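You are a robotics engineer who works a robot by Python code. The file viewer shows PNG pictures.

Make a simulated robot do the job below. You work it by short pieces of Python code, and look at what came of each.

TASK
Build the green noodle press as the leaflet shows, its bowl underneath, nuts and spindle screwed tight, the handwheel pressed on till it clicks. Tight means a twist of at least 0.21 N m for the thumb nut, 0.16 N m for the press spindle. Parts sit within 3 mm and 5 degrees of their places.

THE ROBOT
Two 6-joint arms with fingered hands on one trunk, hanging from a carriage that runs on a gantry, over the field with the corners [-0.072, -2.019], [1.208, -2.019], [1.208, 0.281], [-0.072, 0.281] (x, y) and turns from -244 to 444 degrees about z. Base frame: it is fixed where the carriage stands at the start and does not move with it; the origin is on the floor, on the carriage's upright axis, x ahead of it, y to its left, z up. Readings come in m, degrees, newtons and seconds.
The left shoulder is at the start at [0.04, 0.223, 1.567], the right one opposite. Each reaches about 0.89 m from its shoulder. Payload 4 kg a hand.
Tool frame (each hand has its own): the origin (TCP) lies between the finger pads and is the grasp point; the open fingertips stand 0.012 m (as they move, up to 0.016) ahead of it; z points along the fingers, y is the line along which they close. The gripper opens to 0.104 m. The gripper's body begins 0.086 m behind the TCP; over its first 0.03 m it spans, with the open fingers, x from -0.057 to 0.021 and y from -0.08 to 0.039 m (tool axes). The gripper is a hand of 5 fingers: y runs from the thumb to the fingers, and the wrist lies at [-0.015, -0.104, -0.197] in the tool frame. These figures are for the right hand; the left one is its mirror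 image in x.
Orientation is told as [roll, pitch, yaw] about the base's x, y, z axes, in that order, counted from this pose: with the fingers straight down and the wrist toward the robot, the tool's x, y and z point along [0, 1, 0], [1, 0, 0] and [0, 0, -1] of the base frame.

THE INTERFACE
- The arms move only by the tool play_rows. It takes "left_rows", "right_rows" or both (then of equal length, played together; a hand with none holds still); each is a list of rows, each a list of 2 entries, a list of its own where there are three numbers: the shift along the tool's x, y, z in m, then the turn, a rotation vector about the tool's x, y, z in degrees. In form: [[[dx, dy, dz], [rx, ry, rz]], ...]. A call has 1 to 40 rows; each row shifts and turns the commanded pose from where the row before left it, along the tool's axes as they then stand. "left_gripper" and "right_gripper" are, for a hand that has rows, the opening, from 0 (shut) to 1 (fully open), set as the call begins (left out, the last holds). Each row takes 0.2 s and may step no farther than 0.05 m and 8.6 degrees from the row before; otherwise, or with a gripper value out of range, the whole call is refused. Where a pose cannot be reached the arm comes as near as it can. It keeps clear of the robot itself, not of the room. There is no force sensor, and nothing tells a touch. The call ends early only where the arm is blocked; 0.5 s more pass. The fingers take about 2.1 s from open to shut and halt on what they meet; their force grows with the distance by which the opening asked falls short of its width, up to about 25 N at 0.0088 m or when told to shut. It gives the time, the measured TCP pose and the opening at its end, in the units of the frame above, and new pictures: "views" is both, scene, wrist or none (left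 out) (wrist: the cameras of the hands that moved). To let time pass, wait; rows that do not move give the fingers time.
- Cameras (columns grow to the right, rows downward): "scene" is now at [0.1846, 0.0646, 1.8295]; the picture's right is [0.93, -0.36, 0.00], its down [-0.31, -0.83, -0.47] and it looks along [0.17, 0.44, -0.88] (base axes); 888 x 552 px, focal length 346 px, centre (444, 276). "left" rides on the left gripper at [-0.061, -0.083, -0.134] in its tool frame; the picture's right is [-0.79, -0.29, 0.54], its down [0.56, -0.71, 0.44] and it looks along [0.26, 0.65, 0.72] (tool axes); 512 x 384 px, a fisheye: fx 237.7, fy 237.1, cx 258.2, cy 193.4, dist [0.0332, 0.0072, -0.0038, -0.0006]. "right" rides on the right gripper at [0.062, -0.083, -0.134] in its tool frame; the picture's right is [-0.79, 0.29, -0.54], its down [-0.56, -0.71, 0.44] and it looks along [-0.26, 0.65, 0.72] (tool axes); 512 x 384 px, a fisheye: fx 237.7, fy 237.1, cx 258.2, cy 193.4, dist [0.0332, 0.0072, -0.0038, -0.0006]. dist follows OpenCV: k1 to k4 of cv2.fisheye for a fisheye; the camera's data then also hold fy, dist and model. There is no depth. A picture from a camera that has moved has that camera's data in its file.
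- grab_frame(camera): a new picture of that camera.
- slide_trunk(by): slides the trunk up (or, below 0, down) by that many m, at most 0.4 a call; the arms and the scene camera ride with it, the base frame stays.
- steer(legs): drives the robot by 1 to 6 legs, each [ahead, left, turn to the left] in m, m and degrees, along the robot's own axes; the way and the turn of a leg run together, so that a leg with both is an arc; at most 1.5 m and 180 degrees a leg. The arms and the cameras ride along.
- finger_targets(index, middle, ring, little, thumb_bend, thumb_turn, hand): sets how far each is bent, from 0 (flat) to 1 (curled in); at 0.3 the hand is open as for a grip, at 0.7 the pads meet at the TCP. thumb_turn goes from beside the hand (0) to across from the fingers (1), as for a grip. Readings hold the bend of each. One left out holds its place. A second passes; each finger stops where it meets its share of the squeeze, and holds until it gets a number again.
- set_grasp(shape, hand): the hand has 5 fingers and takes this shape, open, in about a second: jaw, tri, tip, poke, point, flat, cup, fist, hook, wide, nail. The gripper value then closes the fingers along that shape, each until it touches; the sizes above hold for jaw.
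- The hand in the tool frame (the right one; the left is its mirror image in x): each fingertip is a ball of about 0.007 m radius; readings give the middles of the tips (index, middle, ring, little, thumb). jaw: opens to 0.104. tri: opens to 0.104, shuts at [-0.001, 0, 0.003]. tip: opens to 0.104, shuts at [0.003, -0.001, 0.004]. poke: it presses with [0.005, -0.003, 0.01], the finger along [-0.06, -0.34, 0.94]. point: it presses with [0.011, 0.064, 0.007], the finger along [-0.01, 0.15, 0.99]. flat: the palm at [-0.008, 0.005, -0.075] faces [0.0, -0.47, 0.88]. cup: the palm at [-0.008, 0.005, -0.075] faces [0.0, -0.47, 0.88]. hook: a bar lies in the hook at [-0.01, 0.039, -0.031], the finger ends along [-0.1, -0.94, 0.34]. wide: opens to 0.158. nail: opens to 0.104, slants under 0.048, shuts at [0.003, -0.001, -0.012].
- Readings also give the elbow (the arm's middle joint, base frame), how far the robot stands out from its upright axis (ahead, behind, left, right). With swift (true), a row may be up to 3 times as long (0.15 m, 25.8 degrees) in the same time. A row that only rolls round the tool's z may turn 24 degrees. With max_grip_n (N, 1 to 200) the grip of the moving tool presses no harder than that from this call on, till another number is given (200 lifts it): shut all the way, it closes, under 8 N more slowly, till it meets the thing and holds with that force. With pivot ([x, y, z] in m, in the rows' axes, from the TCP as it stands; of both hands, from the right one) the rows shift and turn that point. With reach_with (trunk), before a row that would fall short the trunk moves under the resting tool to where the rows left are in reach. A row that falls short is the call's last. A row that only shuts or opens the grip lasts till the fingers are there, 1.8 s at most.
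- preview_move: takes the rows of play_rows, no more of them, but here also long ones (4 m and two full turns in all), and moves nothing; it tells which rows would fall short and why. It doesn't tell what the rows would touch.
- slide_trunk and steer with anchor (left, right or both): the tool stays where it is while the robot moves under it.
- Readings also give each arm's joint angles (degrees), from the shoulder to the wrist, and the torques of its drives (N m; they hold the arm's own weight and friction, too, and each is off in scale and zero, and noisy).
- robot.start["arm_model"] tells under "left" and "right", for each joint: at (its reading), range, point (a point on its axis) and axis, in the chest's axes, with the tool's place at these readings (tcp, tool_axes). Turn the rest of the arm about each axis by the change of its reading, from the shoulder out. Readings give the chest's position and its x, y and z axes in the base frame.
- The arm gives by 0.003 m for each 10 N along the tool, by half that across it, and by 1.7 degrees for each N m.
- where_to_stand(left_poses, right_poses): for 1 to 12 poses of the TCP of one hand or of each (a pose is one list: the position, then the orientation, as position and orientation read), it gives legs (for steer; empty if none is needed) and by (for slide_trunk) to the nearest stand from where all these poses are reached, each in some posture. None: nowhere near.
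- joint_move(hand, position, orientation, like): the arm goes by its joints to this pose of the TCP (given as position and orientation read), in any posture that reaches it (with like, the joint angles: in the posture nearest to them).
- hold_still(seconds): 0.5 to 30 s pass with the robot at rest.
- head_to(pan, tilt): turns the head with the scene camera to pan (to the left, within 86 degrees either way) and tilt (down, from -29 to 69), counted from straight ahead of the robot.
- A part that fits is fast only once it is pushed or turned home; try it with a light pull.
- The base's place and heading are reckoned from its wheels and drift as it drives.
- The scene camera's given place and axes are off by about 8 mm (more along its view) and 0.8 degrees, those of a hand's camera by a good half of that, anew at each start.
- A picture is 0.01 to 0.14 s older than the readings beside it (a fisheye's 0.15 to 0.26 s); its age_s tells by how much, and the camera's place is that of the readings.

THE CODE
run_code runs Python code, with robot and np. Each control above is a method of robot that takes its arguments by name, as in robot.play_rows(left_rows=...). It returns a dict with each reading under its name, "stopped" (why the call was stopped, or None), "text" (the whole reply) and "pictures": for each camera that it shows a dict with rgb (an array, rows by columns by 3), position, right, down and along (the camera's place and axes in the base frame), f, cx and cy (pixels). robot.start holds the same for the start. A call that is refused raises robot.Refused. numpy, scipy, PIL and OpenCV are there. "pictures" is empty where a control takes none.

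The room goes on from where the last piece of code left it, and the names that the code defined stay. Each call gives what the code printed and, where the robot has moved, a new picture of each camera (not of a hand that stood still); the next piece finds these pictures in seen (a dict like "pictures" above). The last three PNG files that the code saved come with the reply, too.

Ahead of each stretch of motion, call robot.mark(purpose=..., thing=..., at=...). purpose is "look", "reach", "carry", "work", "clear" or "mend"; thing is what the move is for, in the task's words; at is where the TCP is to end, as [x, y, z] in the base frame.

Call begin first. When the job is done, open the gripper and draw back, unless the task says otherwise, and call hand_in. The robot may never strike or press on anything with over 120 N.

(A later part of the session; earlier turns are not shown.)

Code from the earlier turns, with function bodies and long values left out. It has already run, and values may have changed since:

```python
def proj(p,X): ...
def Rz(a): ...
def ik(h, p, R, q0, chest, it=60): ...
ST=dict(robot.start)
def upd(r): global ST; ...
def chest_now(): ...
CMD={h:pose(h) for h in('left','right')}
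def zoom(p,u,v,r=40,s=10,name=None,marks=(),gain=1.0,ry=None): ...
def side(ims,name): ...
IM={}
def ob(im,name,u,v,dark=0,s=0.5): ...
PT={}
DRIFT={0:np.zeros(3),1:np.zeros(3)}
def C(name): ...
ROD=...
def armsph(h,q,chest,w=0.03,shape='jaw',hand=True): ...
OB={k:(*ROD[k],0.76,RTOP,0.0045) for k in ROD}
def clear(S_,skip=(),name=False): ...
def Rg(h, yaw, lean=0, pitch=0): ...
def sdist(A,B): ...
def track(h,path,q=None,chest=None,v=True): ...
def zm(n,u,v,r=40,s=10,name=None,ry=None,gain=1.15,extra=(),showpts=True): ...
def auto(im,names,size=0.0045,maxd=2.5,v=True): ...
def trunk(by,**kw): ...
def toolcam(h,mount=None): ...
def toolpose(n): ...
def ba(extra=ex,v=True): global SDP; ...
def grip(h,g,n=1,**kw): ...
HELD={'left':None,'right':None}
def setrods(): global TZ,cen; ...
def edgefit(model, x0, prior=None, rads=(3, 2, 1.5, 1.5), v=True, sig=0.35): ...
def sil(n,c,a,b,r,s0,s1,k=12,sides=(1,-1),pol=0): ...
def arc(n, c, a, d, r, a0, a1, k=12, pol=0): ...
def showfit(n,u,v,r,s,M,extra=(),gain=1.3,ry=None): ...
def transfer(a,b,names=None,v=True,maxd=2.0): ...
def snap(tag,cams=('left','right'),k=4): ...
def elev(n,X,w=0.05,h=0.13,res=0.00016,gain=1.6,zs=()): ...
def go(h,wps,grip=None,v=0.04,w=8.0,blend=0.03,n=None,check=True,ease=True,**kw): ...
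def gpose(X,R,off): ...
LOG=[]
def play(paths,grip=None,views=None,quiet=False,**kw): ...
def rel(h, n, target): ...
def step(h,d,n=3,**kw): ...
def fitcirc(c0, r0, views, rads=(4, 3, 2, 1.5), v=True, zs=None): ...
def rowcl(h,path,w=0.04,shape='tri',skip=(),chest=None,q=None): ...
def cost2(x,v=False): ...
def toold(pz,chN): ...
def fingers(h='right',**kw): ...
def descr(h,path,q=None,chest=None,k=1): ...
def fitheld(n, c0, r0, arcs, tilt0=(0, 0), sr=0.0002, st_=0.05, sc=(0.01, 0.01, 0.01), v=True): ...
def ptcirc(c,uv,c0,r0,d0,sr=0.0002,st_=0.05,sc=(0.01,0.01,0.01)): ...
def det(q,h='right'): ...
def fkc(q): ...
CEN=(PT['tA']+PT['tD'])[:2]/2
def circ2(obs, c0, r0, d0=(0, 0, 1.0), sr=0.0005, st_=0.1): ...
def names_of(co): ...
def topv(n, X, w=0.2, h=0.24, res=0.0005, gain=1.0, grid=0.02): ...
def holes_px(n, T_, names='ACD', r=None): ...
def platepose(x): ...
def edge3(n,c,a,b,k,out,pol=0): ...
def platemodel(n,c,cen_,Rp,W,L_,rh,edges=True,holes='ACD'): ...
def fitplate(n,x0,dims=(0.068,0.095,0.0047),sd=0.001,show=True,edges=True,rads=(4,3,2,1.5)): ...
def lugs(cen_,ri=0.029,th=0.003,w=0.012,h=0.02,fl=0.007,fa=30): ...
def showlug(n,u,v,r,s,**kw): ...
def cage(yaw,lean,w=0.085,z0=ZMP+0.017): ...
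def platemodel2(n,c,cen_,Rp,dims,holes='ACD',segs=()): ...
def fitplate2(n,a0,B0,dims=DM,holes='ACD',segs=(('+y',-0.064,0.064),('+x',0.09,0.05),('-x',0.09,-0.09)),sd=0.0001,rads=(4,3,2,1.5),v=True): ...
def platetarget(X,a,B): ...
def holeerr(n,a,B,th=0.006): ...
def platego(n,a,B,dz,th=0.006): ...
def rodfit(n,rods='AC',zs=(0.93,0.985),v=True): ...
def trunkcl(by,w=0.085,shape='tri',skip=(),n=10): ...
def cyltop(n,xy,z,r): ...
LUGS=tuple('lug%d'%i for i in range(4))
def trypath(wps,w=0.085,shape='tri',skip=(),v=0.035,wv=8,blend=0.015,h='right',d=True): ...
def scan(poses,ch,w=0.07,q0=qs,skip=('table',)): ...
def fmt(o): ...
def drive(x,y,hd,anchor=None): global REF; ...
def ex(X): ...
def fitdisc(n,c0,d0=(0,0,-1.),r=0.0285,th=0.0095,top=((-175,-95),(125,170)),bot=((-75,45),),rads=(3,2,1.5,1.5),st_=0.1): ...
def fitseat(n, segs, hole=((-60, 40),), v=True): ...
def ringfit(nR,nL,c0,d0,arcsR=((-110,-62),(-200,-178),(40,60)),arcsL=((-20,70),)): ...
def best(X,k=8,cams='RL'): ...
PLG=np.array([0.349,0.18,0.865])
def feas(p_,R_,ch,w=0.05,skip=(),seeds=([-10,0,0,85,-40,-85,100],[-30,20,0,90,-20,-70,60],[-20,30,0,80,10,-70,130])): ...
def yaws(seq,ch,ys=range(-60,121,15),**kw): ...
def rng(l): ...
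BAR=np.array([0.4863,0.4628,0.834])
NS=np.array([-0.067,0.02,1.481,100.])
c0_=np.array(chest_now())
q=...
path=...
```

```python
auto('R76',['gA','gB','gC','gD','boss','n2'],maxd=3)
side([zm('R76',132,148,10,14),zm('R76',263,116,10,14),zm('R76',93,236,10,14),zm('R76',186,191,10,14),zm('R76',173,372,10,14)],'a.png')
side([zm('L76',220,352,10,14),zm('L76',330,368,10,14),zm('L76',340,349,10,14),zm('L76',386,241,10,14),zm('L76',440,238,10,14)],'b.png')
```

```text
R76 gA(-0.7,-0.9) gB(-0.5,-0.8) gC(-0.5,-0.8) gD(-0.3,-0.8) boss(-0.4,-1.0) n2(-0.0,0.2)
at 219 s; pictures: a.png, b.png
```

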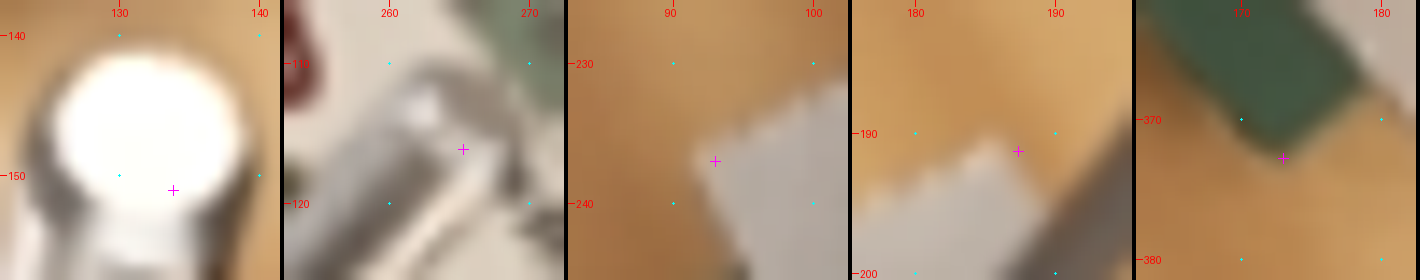

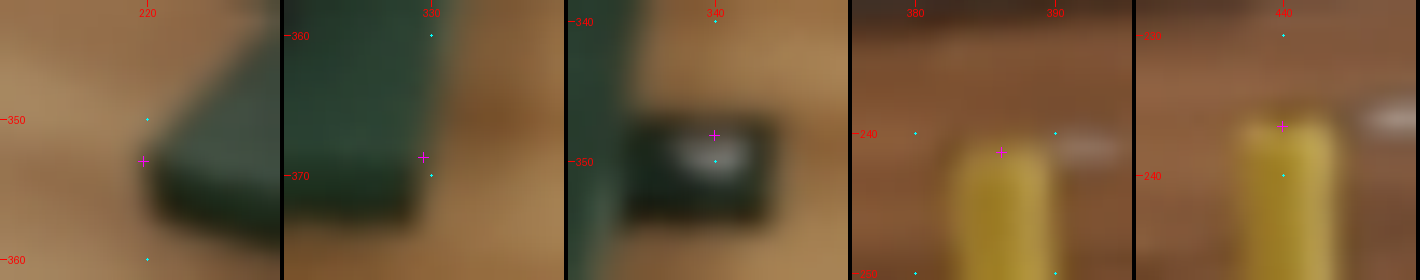

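```python
ob('R76','tC',132,147,s=0.6);ob('R76','tD',265.3,113,s=0.7);ob('R76','pC',91.3,236.3);ob('R76','pD',185.8,190.0);ob('R76','bA',173,373.2)
ob('L76','bC',219.8,352.8,s=0.6);ob('L76','bA',329.2,369,s=0.6);ob('L76','sR',339.8,349.2);ob('L76','y1',386.1,241.3,s=0.6);ob('L76','y4',440.3,236.6,s=0.6)
old=np.array(CEN).copy();ba(ex,v=False);setrods();CEN=np.mean([ROD[k] for k in 'ABCD'],0);print(CEN,old,DRIFT[4],PT['pC'],PT['tC'])
xb,M=fitcirc(BAR,0.029,[('R21',0,350),('R7',0,350),('R6',0,350),('R65',100,260),('R72',100,260)],rads=(2,1.5));BAR=np.r_[xb[:2],0.834]
print(toolpose('R76')[0]-CMD['right'][0])
RBk=Rg('right',30)
path=trypath([(np.array([0.31,0.520,0.975]),Rg('right',28)),(np.array([0.42,0.49,0.93]),RBk),(np.r_[BAR[:2]+[-0.003,0],0.875],RBk)],w=0.03,v=0.04)
play({'right':path})
r=upd(robot.set_grasp(shape='tri',hand='right'));print(ST['right_fingertips'],ST['right_bend'],ST['right_grip_width'])
snap('77');side([zm('R77',256,192,190,2.05,ry=190),zm('L77',340,270,70,5.5)],'a.png')
```

```text
[0.2175 0.5168] [0.218  0.5163] [-0.0008  0.0008 -0.0002] [0.1504 0.6126 0.8372] [0.1674 0.5919 1.0196]
fit mm [485.48 463.39 835.54  28.84] sd [0.06 0.08 0.13 0.04] rms 1.33
[ 0.0054 -0.001   0.0036]
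chk right n 11 err 0.0000 margin 25 step 6 clear 0.025 B row 1 end [ -9.  32.   0.  71.  -6. -51.  81.]  | every row is in reach
27:B 25:B 41:B 42:B 54:B 38:B 30:B 33:B 38:barrel 31:barrel 30:barrel
[0.236 0.522 0.975] [ 0.  0. 28.] [  3.   2.  92. -33. -83.  72.]
[0.264 0.521 0.975] [ 0.  0. 28.] [  2.   7.  93. -28. -83.  73.]
[0.3   0.52  0.975] [ 0.  0. 28.] [  0.  13.  93. -23. -82.  74.]
[0.333 0.514 0.966] [ 0.  0. 28.] [ -2.  18.  92. -18. -80.  75.]
[0.365 0.505 0.953] [ 0.  0. 29.] [ -5.  22.  91. -14. -76.  77.]
[0.397 0.496 0.94 ] [ 0.  0. 30.] [ -7.  26.  88. -10. -71.  78.]
[0.427 0.487 0.924] [ 0.  0. 30.] [ -9.  30.  84.  -7. -65.  80.]
[0.452 0.476 0.902] [ 0.  0. 30.] [ -9.  31.  79.  -6. -59.  81.]
[0.472 0.468 0.884] [ 0.  0. 30.] [ -9.  32.  74.  -6. -54.  81.]
[0.48  0.464 0.877] [ 0.  0. 30.] [ -9.  32.  72.  -6. -52.  81.]
[0.482 0.463 0.875] [ 0.  0. 30.] [ -9.  32.  71.  -6. -51.  81.]
right [0.4853 0.4591 0.8813] [-0.1, 0.3, 29.4] err mm [ 2.8 -4.3  6.3] deg 0.68 w 0.0129 q [-10.2, 32.9, 0.0, 72.6, -4.6, -52.9, 81.6]
[[0.0105, 0.0567, 0.0038], [-0.0098, 0.0535, 0.0038], [-0.0257, -0.0085, -0.0556], [-0.0415, -0.0104, -0.0616], [0.0, -0.0581, 0.0026]] [0.33, 0.34, 0.95, 0.96, 0.34, 0.98] 0.0931
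at 223 s; pictures: scene, right, a.png
```

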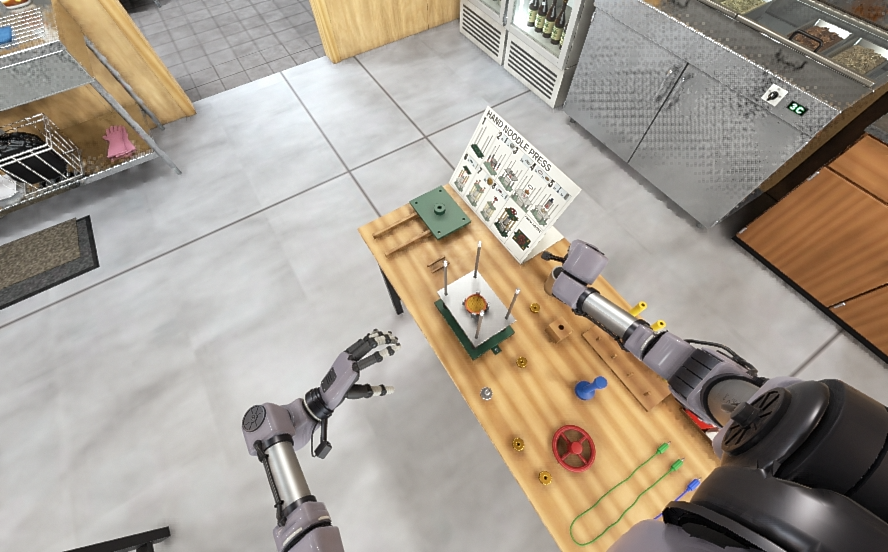

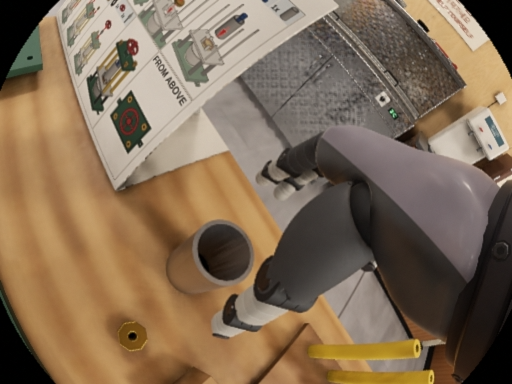

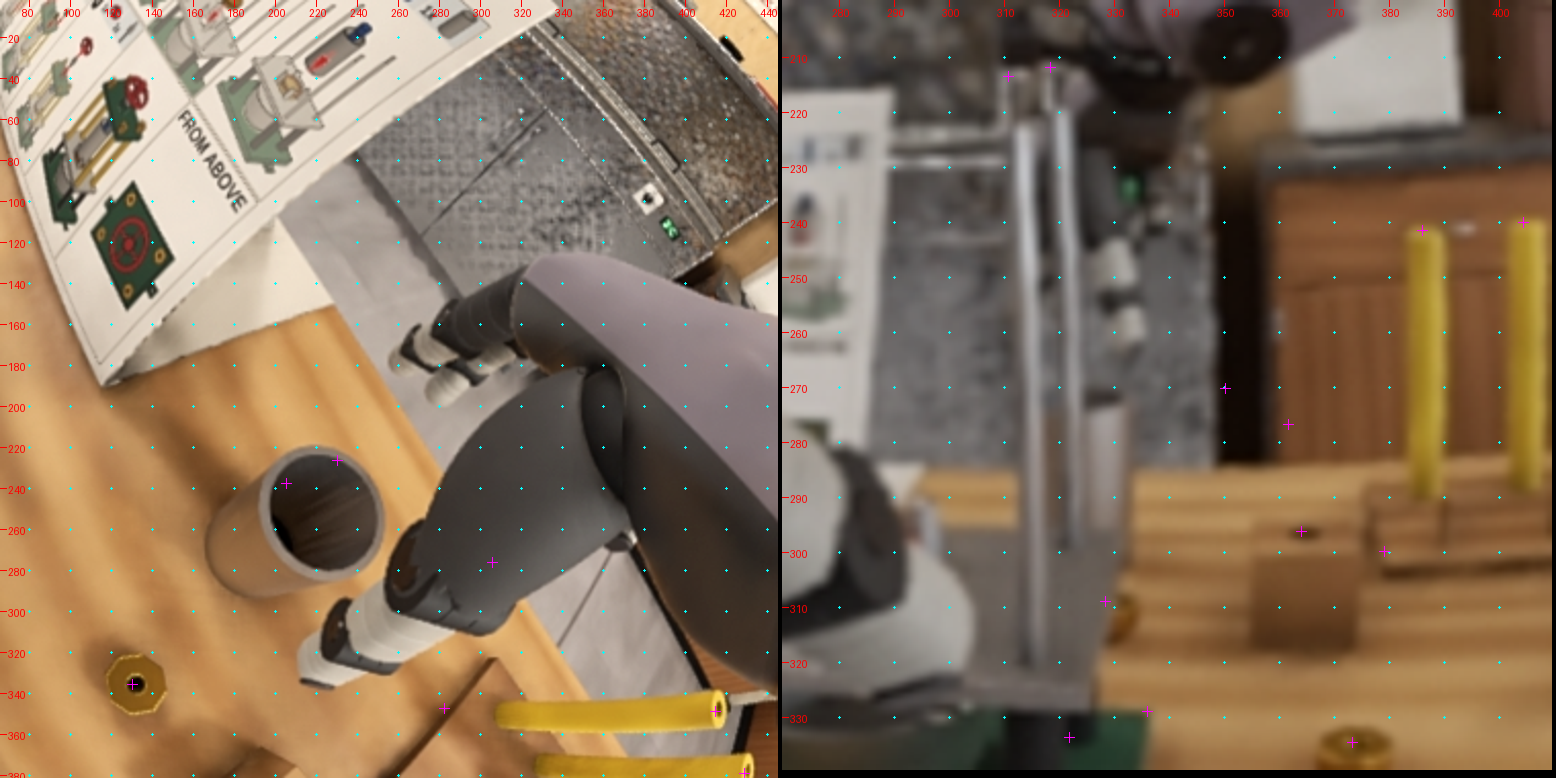

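```python
def rebias(d,yaw=0,h='right'): CMD[h]=(CMD[h][0]+np.array(d),Rz(yaw)@CMD[h][1])
rebias([0.003,-0.0015,0.005],-0.5)
auto('R77',['n1','y1'],maxd=3);ba(ex,v=False);p,R=toolpose('R77');print(p-CMD['right'][0])
x,M=fitcirc(BAR,0.029,[('R77',0,350)],rads=(3,2,1.5),zs=0.0005);xi,M2=fitcirc(x[:3],0.025,[('R77',0,350,1)],rads=(2,1.5),zs=0.0001)
x3,M3=fitcirc(np.r_[x[:2],0.741],0.029,[('R77',-80,80)],rads=(2,1.5),zs=0.0005)
BAR=x[:3].copy()
tg=rel('right','R77',gpose(BAR,RBk,[0.0,-0.0005,-0.015]));print(tg[0])
go('right',[(tg[0]+[0,0,0.03],tg[1]),tg],grip=0.76,v=0.018,blend=0.008,max_grip_n=12)
snap('78');cb,db,M=fitheld('R78',np.array([0,-0.0005,-0.015]),0.029,[(-170,50)],sr=0.0001,st_=0.003,sc=(0.004,0.004,0.001));print(cb,ST['right_fingertips'])
side([showfit('R77',210,255,55,7,M2+M3),showfit('R78',250,245,65,6,M)],'a.png')
```

```text
R77 n1(1.8,0.5) y1 MISS
[-0.0005 -0.0019  0.0009]
fit mm [487.62 463.25 834.    29.43] sd [0.3  0.1  0.5  0.11] rms 0.32
fit mm [487.79 463.2  834.    25.15] sd [0.1  0.08 0.1  0.06] rms 0.32
fit mm [486.21 463.55 741.    29.15] sd [0.67 0.31 0.5  0.56] rms 0.55
[0.4885 0.4654 0.8181]
right [0.4894 0.4621 0.817 ] [-0.2, 0.3, 29.8] err mm [ 0.9 -3.3 -1.1] deg 0.73 w 0.08 q [-0.9, 27.3, 0.0, 50.8, -12.2, -38.9, 81.8]
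fit mm [  1.16  -2.44 -17.35  29.1    0.03  -0.19] sd [0.23 0.36 0.51 0.09 0.29 0.29] rms 0.62
[ 0.0012 -0.0024 -0.0174] [[0.0099, 0.0466, 0.0041], [-0.0103, 0.0474, 0.0042], [-0.0257, -0.0085, -0.0556], [-0.0415, -0.0104, -0.0616], [-0.0005, -0.0481, 0.0028]]
at 227 s; pictures: scene, right, a.png
```

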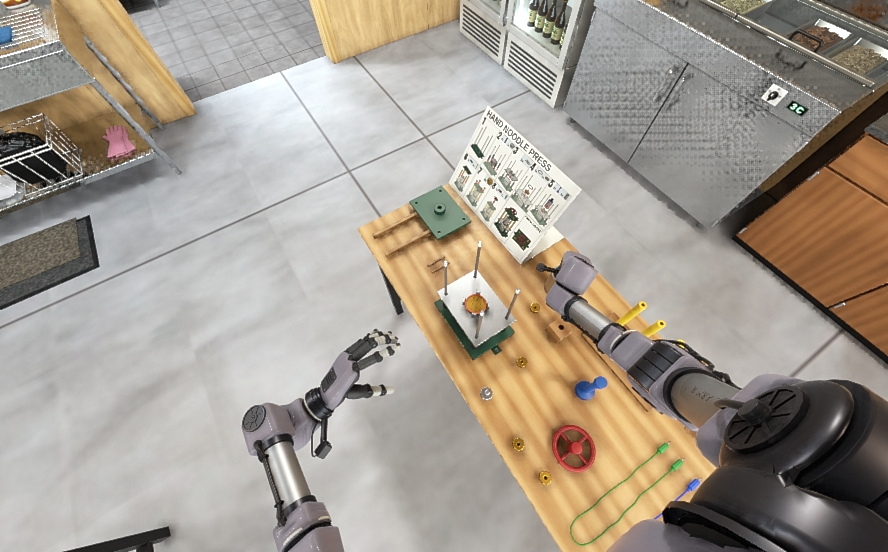

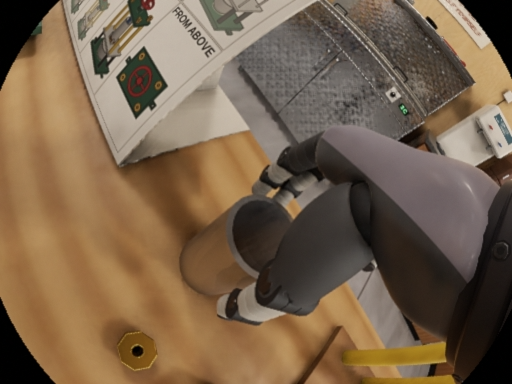

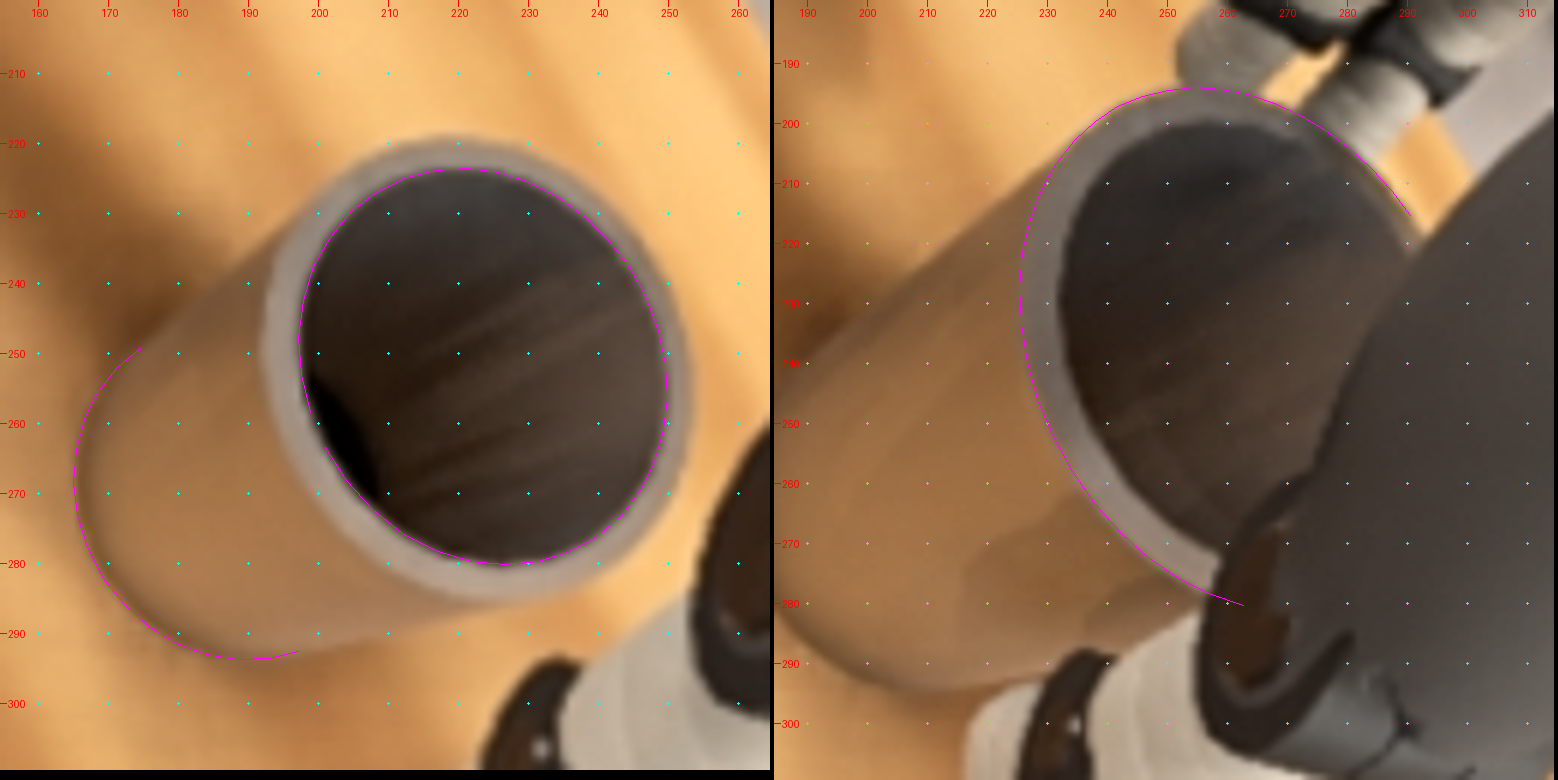

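```python
grip('right',0.0,n=1,max_grip_n=12)
robot.mark(purpose='carry',thing='barrel',at=[float(CEN[0]),float(CEN[1]),0.928])
step('right',[-0.001,0,0.03],3);print(ST['right_fingertips'],ST['right_grip_width'])
snap('79');LB=0.0945
def fitbarrel(n,t0,b0,v=True):
    tc=toolcam('right')
    def parts(x):
        t=x[:3];d=np.r_[x[3:5]-t[:2],0];d[2]=np.sqrt(LB**2-d@d);return t,t+d
    def model(x):
        t,b=parts(x);return arc(n,tc,t,t-b,0.029,-170,50,30)+arc(n,tc,t,t-b,0.025,-170,50,30,pol=1)+sil(n,tc,t,b,0.029,0.1,0.9,10,(1,))+sil(n,tc,t,b,0.029,0.5,0.9,6,(-1,))+arc(n,tc,b,t-b,0.029,-75,75,16)
    x=edgefit(model,np.r_[t0,b0[:2]],prior=lambda y:(y[:3]-t0)/0.003,rads=(3,2,1.5,1.5),v=v);return (*parts(x),model(x))
bt,bb,M=fitbarrel('R79',cb+[-0.001,0.001,0],cb+[-0.001,0.001,LB]);print(bt,bb)
showfit('R79',235,245,70,5.5,M).save('a.png')
```

```text
w 0.0506 tips [[0.0081, 0.0302, 0.0034], [-0.009, 0.0294, 0.0036], [-0.026, -0.0076, -0.0561], [-0.0417, -0.0097, -0.0626], [-0.0008, -0.0372, 0.0023]] bend [0.52, 0.53, 0.96, 0.97, 0.48, 1.0] t 228.7
right [0.4884 0.4636 0.8473] [-0.2, 0.3, 29.8] err mm [ 0.9 -1.8 -0.8] deg 0.73 w 0.0477 q [-5.3, 29.9, 0.0, 61.8, -7.9, -45.9, 80.6]
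[[0.0081, 0.0302, 0.0034], [-0.0104, 0.0281, 0.003], [-0.0273, -0.0052, -0.0656], [-0.0433, -0.0065, -0.0708], [-0.0008, -0.0372, 0.0023]] 0.0477
fit mm [  1.95  -3.1  -17.44   2.02  -2.5 ] sd [0.09 0.19 0.29 0.22 0.3 ] rms 0.92
[ 0.002  -0.0031 -0.0174] [ 0.002  -0.0025  0.0771]
at 230 s; pictures: scene, right, a.png
```

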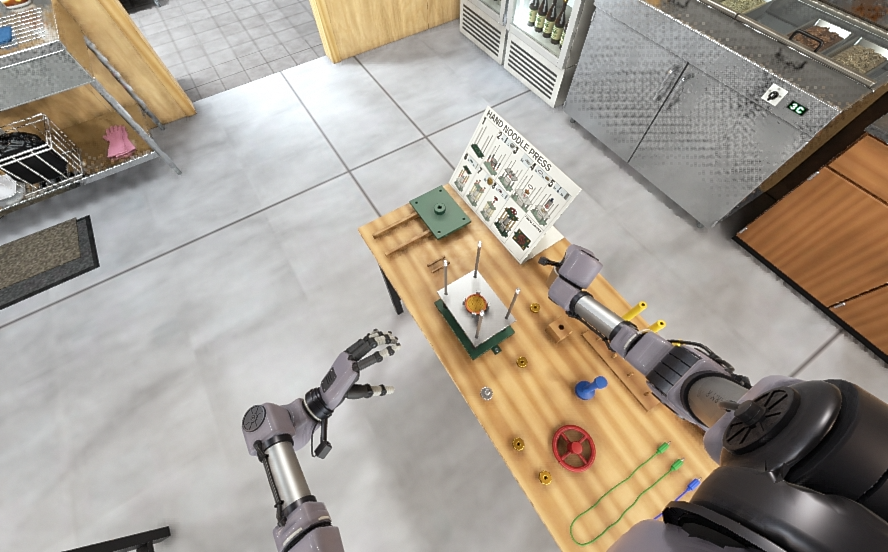

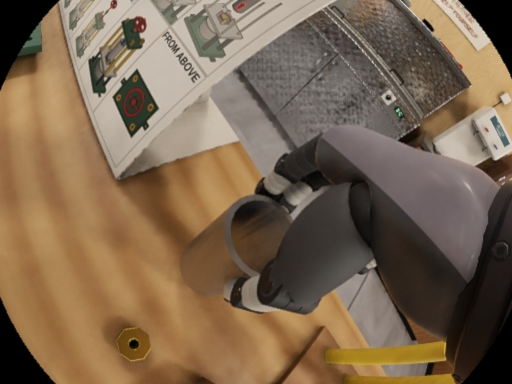

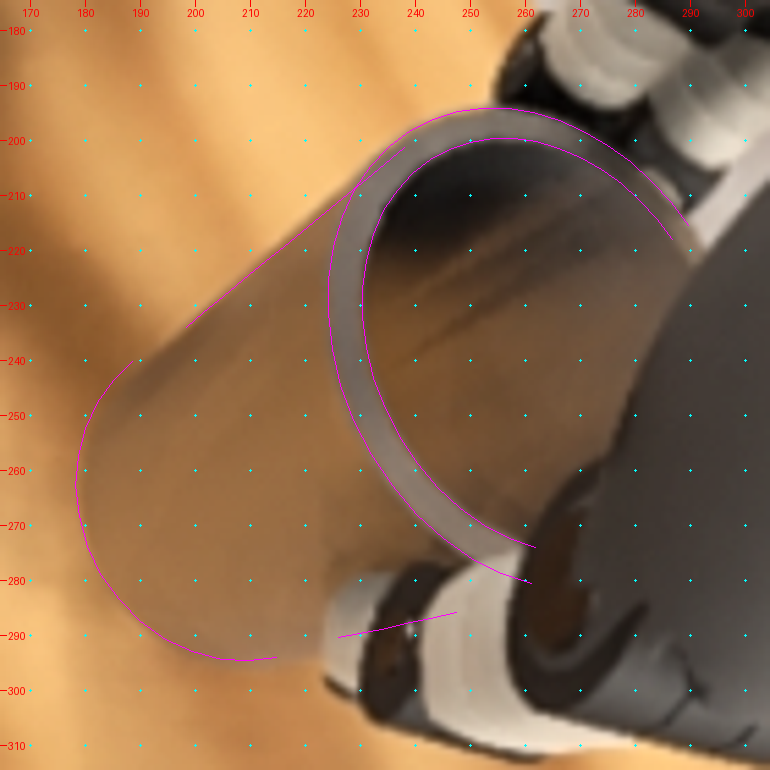

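```python
OB.pop('barrel')
HELD['right']=np.array([[c_[0]+0.025*np.cos(a),c_[1]+0.025*np.sin(a),c_[2],0.004] for a in np.linspace(0,6.28,16) for c_ in(bb-[0,0,0.004],(bb+bt)/2,bt)])
RBp=Rg('right',24)
tg=gpose(np.r_[CEN,0.876],RBp,bb);print(tg[0])
path=trypath([(np.array([0.46,0.478,0.91]),Rg('right',28)),(np.array([0.37,0.521,0.965]),RBp),(np.array([0.29,0.521,0.962]),RBp),tg],w=0.055,v=0.04,d=False)
play({'right':path})
snap('80');auto('R80',['gA','gB','gC','gD','boss','n2'],maxd=3);ba(ex,v=False)
bt,bb,M=fitbarrel('R80',bt,bb);pc,M2=fitseat('R80',(('+y',-0.064,-0.05),('+y',-0.02,0.064),('+x',0.09,0.05),('-x',0.09,-0.09)),hole=());p,R=toolpose('R80')
print('plate',pc,'diff',(p+R@bb-pc)*1e3,'tilt',np.degrees((R@(bt-bb))[:2]/LB))
side([showfit('R80',195,245,120,3.3,M+M2),zm('L80',275,270,60,6.6,showpts=False)],'a.png')
```

```text
[0.2206 0.5159 0.9531]
chk right n 11 err 0.0000 margin 22 step 8 clear 0.022 B row 8 end [  3.  -1.   0.  88. -37. -82.  78.] held 0.012 lug1 row 10 | every row is in reach
48:B 38:B 31:B 34:B 55:B 53:B 42:B 22:B 21:B 22:B 23:B
right [0.2211 0.514  0.9536] [-0.3, 0.6, 23.9] err mm [ 0.5 -1.9  0.5] deg 0.68 w 0.0468 q [3.1, -0.3, 0.0, 88.2, -35.8, -82.8, 77.5]
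R80 gA(-1.0,1.0) gB(-1.0,0.9) gC(-1.0,1.0) gD(-1.0,0.9) boss(-1.0,0.9) n2(-0.6,0.9)
fit mm [  2.49  -2.91 -16.99   2.42  -2.95] sd [0.08 0.17 0.28 0.2  0.22] rms 1.04
fit mm [-0.43  0.28  0.68  0.09 22.  ] sd [0.1  0.23 0.69 0.12 0.3 ] rms 0.63
plate [0.217  0.517  0.8385] diff [ 1.1273 -2.2251 38.3844] tilt [0.3742 0.4429]
at 233 s; pictures: scene, right, a.png
```

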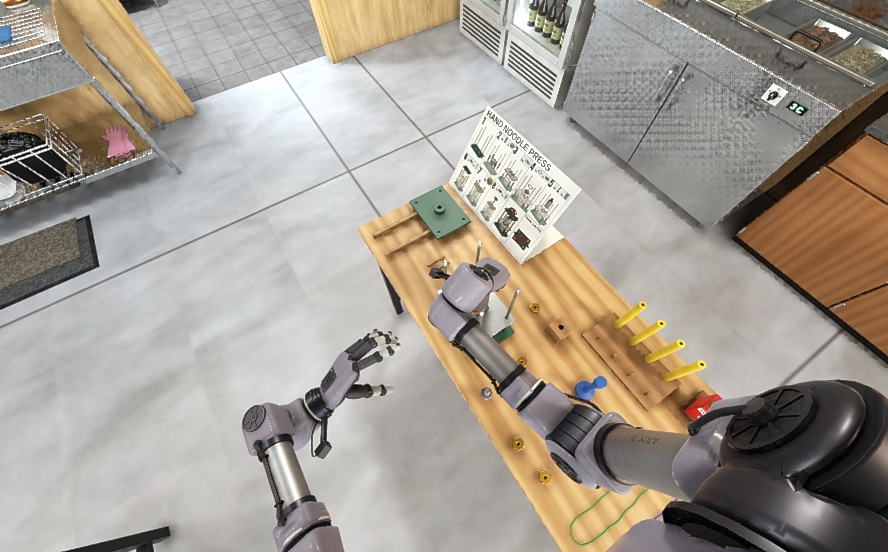

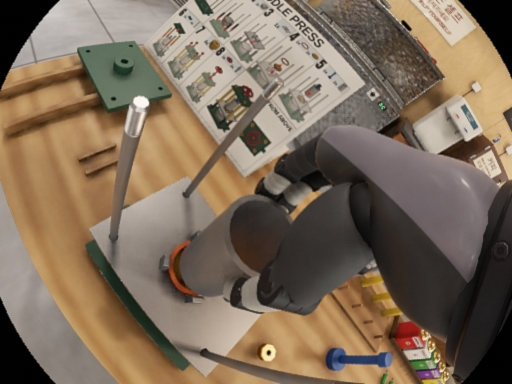

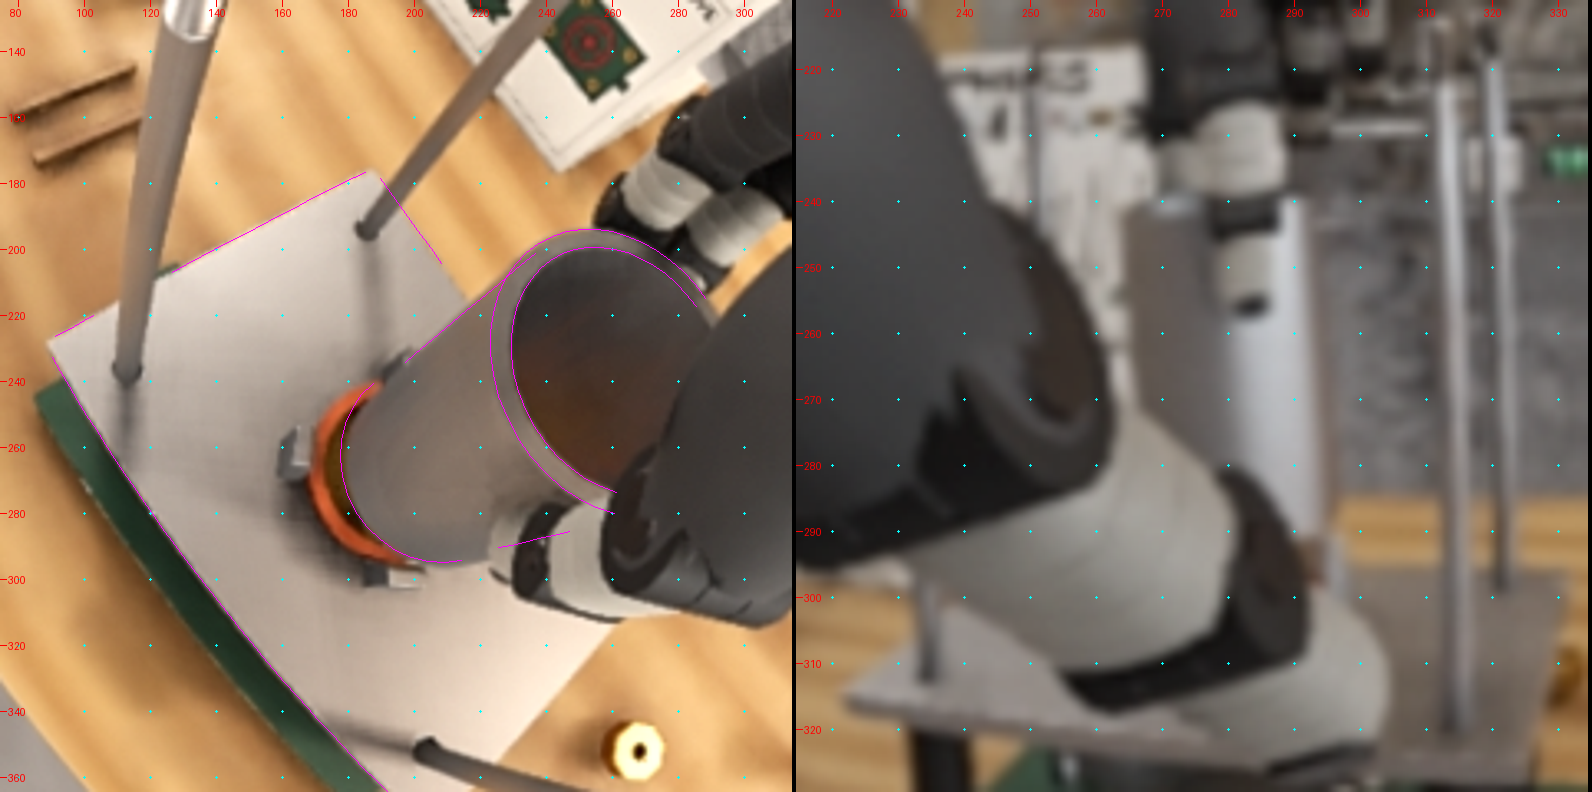

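```python
p,R=CMD['right'];l=np.array([-0.001,0.0022,0])
rows=[(p+l*f-[0,0,d],R) for f,d in((0.7,0.003),(1,0.008),(1,0.014),(1,0.019),(1,0.023),(1,0.026))]
rowcl('right',rows,w=0.055);play({'right':rows});print(ST['right_joint torques'],LOG[-2]['tq'],ST['right_fingertips'])
snap('81');transfer('R80','R81');ba(ex,v=False)
bt2,bb2,M=fitbarrel('R81',bt,bb);pc,M2=fitseat('R81',(('+y',-0.064,-0.05),('+y',-0.02,0.064),('+x',0.09,0.05),('-x',0.09,-0.09)),hole=());p,R=toolpose('R81')
print('plate',pc,'diff',(p+R@bb2-pc)*1e3,'tilt',np.degrees((R@(bt2-bb2))[:2]/LB))
side([zoom(IM['R81'],205,260,45,8.6),zm('L81',280,275,45,8.6,showpts=False)],'a.png')
```

```text
25:B 26:B 25:B 25:A 22:A 19:A
right [0.2228 0.5172 0.9289] [0.0, 0.5, 23.9] err mm [ 3.2 -0.9  1.8] deg 0.51 w 0.0469 q [3.5, -0.2, 0.0, 82.9, -36.3, -78.7, 80.5]
[9.22, 1.05, -0.17, 8.28, -1.42, 0.33, 0.42] [10.96  1.48 -0.17  9.06 -2.17  0.56  0.42] [[0.0081, 0.0302, 0.0034], [-0.0104, 0.0281, 0.003], [-0.0273, -0.0052, -0.0656], [-0.0433, -0.0065, -0.0708], [-0.0008, -0.0372, 0.0023]]
R81 gA(1.0,-0.0) gC(1.0,-0.1) gD(0.9,0.0) boss(1.2,-0.0) n2(0.4,-0.5)
fit mm [  2.19  -3.27 -17.87   2.12  -3.8 ] sd [0.08 0.17 0.27 0.17 0.2 ] rms 0.97
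fit mm [ 0.02  0.08 -0.07  0.14 22.  ] sd [0.1  0.2  0.58 0.12 0.3 ] rms 0.74
plate [0.2175 0.5168 0.8377] diff [-0.9959  0.652  14.6927] tilt [0.691 0.426]
at 235 s; pictures: scene, right, a.png
```

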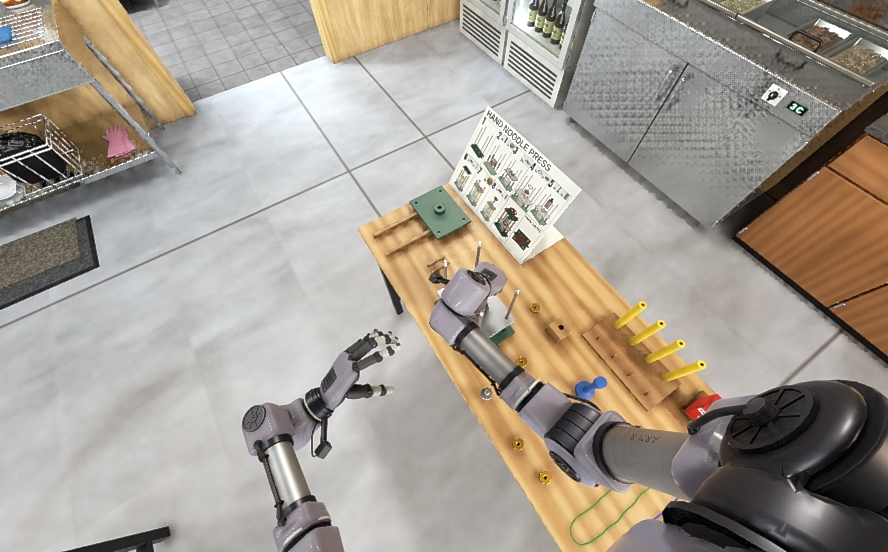

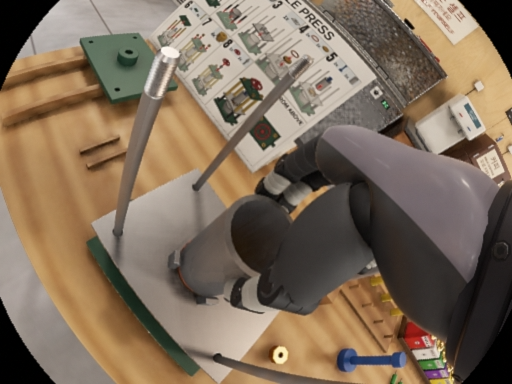

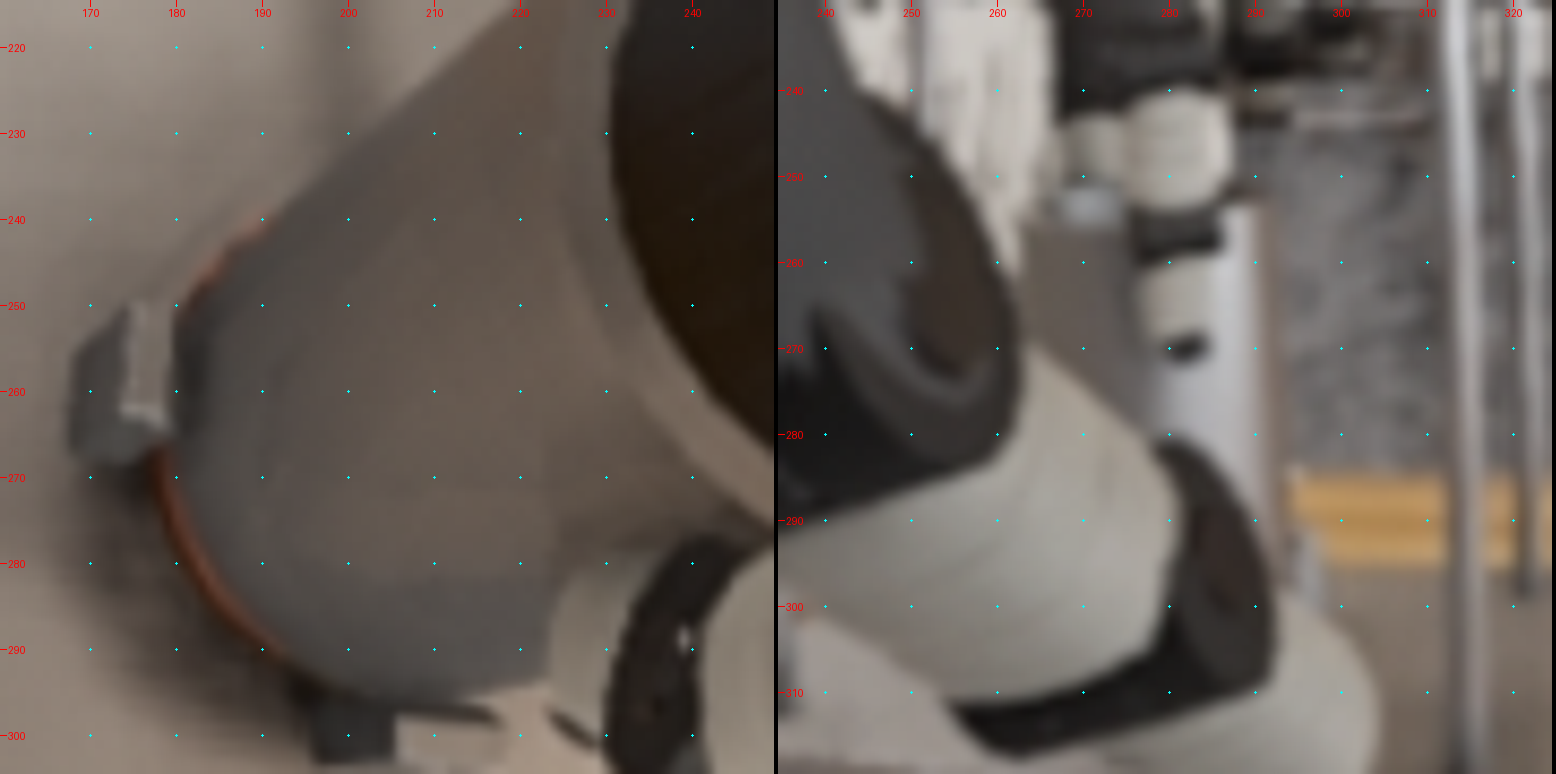

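```python
views=['R76','R80','R81','L76'];cs={n:C(n) for n in views}
def plmodel(x,views=views,cs=cs):
    # x,y,knob top z,knob r,stem r,disc r
    M=[];ax=np.array([0,0,1.]);X=lambda z:np.r_[x[:2],z]
    for n in views:
        c=cs[n];M+=sil(n,c,X(0.78),X(0.84),x[4],0,1,10)+sil(n,c,X(x[2]-0.002),X(x[2]-0.010),x[3],0,1,4)+arc(n,c,X(x[2]),ax,x[3],110,250,8)+arc(n,c,X(0.7412),ax,x[5],-70,70,10)
    return M
xp=edgefit(plmodel,[0.349,0.18,0.865,0.013,0.008,0.0245],rads=(3,2,1.5,1.5));M=plmodel(xp)
side([showfit(n,*proj(cs[n],np.r_[xp[:2],0.80]),40,4.9,M) for n in views],'a.png')
side([elev(n,np.r_[xp[:2],0.805],w=0.07,h=0.15,res=0.0002,gain=1.4) for n in views],'b.png')
```

```text
fit mm [348.66 180.67 868.52  13.57   8.41  22.96] sd [0.17 0.23 0.21 0.13 0.08 0.24] rms 0.59
at 235 s; pictures: a.png, b.png
```

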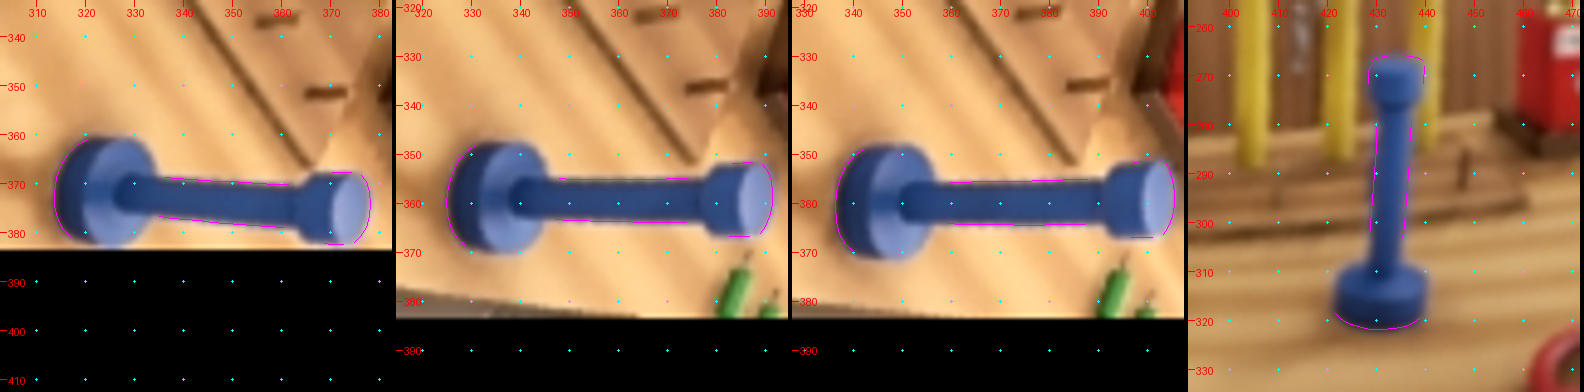

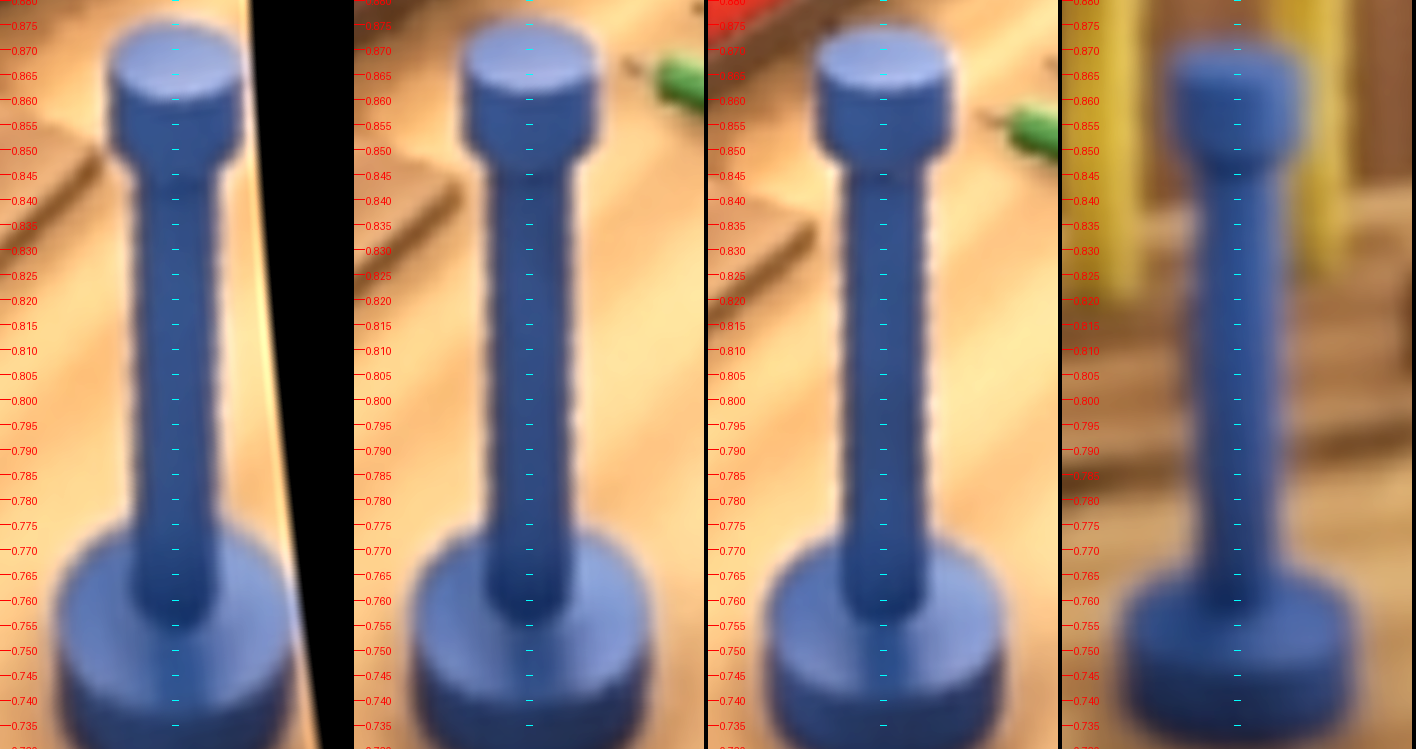

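```python
PLG=np.array([0.3487,0.1807,0.8678]);OB['plunger']=(PLG[0],PLG[1],0.74,PLG[2],0.015);OB['plgdisc']=(PLG[0],PLG[1],0.74,0.757,0.025)
step('right',[0,0,-0.002],1);print(ST['right_joint torques'])
robot.mark(purpose='clear',thing='barrel',at=[0.221,0.516,0.99])
grip('right',0.68,n=1);HELD['right']=None
OB['barrel']=(CEN[0],CEN[1],0.85,0.946,0.0295)
p,R=CMD['right'];RP=Rg('right',0)
path=trypath([(p+[0,0,0.06],R),(p+[0.003,-0.005,0.112],R),(np.array([0.255,0.40,1.048]),Rg('right',18)),(np.array([0.33,0.24,0.96]),Rg('right',5)),(np.r_[PLG[:2],0.905],RP)],w=0.07,v=0.04,skip=('barrel',))
```

```text
right [0.2228 0.5172 0.9285] [0.0, 0.5, 23.9] err mm [ 3.2 -0.9  3.4] deg 0.51 w 0.0473 q [3.5, -0.2, 0.0, 82.8, -36.3, -78.7, 80.5]
[9.03, 0.8, 0.13, 6.44, -1.19, 0.4, 0.36]
w 0.0718 tips [[0.0092, 0.042, 0.0046], [-0.0102, 0.0428, 0.0046], [-0.026, -0.007, -0.055], [-0.042, -0.0093, -0.0621], [0.0002, -0.0443, 0.0033]] bend [0.43, 0.43, 0.95, 0.96, 0.43, 0.99] t 237.1
chk right n 16 err 0.0000 margin 15 step 7 clear 0.020 B row 5 end [-49.  14.   0. 112. -27. -77. 119.]  | every row is in reach
26:B 26:B 29:B 38:A 26:B 19:B 34:B 63:B 96:B 128:B 119:plunger 90:plunger 61:plunger 42:plunger 37:plunger 36:plunger
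[0.22  0.518 0.94 ] [ 0.  0. 24.] [  3.  -1.  85. -37. -80.  80.]
[0.22  0.518 0.97 ] [ 0.  0. 24.] [  4.  -1.  90. -37. -85.  76.]
[0.221 0.516 1.008] [ 0.  0. 24.] [  4.  -1.  97. -36. -90.  72.]
[0.226 0.501 1.038] [ 0.  0. 23.] [  3.  -0. 104. -36. -95.  69.]
[0.236 0.465 1.042] [ 0.  0. 21.] [ -2.   0. 110. -36. -98.  70.]
[0.247 0.429 1.045] [ 0.  0. 20.] [ -8.   1. 116. -36. -99.  71.]
[0.258 0.393 1.044] [ 0.  0. 17.] [ -14.    3.  121.  -35. -100.   74.]
[0.273 0.362 1.027] [ 0.  0. 15.] [-20.   5. 123. -33. -99.  80.]
[0.287 0.332 1.011] [ 0.  0. 12.] [-26.   7. 123. -31. -96.  87.]
[0.301 0.301 0.994] [ 0.  0. 10.] [-32.  10. 123. -29. -94.  93.]
[0.316 0.271 0.977] [0. 0. 7.] [-38.  12. 123. -27. -91. 100.]
[0.329 0.24  0.959] [0. 0. 5.] [-43.  14. 121. -26. -87. 107.]
[0.339 0.213 0.935] [0. 0. 3.] [-46.  14. 117. -26. -82. 113.]
[0.345 0.191 0.915] [0. 0. 1.] [-48.  14. 114. -26. -79. 117.]
[0.348 0.183 0.907] [0. 0. 0.] [-49.  14. 112. -27. -77. 118.]
[0.349 0.181 0.905] [0. 0. 0.] [-49.  14. 112. -27. -77. 119.]
at 237 s; pictures: scene, right
```

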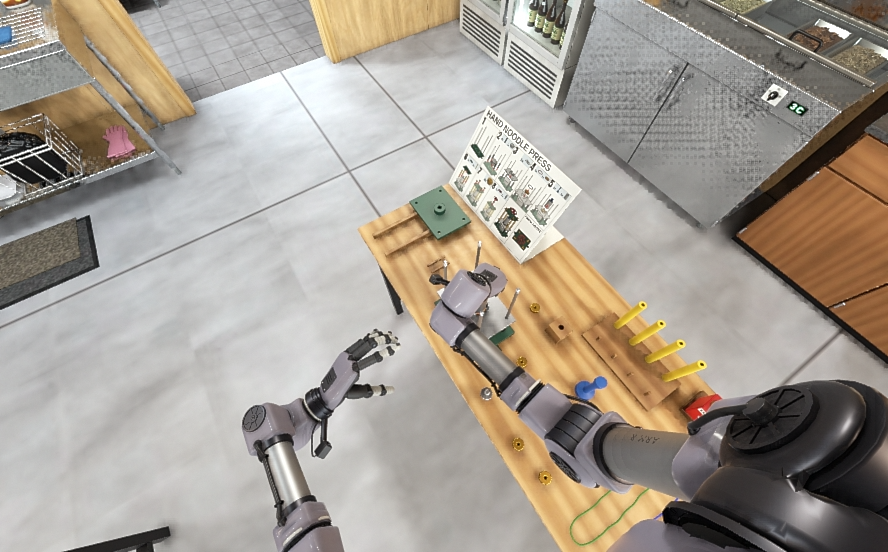

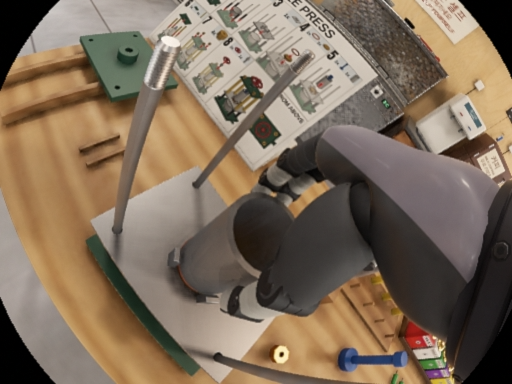

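```python
RP=Rg('right',20)
path=trypath([(p+[0,0,0.06],R),(p+[0.003,-0.005,0.114],R),(np.array([0.25,0.40,1.052]),Rg('right',22)),(np.array([0.33,0.24,0.96]),RP),(np.r_[PLG[:2],0.905],RP)],w=0.07,v=0.04,skip=('barrel',),d=False)
robot.mark(purpose='reach',thing='plunger',at=[float(PLG[0]),float(PLG[1]),0.862])
play({'right':path})
snap('82');transfer('L76','L82');auto('R82',['n2','blk','n1'],maxd=3);ba(ex,v=False)
side([zm('R82',256,192,190,2.05,ry=190),zm('L82',285,280,60,6.5,showpts=False)],'a.png')
```

```text
chk right n 16 err 0.0000 margin 11 step 7 clear 0.021 B row 5 end [-55.  16.   0. 111. -32. -61. 110.]  | every row is in reach
26:B 26:B 29:B 39:A 26:A 21:B 31:B 57:B 88:B 119:B 126:plunger 96:plunger 65:plunger 44:plunger 38:plunger 36:plunger
right [0.3481 0.1771 0.9049] [-0.2, 0.6, 19.9] err mm [-0.6 -3.6 -0.1] deg 0.64 w 0.0718 q [-55.3, 16.0, 0.0, 111.5, -31.6, -61.3, 109.7]
L82 bC(0.5,-0.0) sR(1.7,-0.5) y1(0.1,-0.1)
R82 n2(0.7,0.6) blk(0.8,1.0) n1(0.6,0.5)
at 241 s; pictures: scene, right, a.png
```

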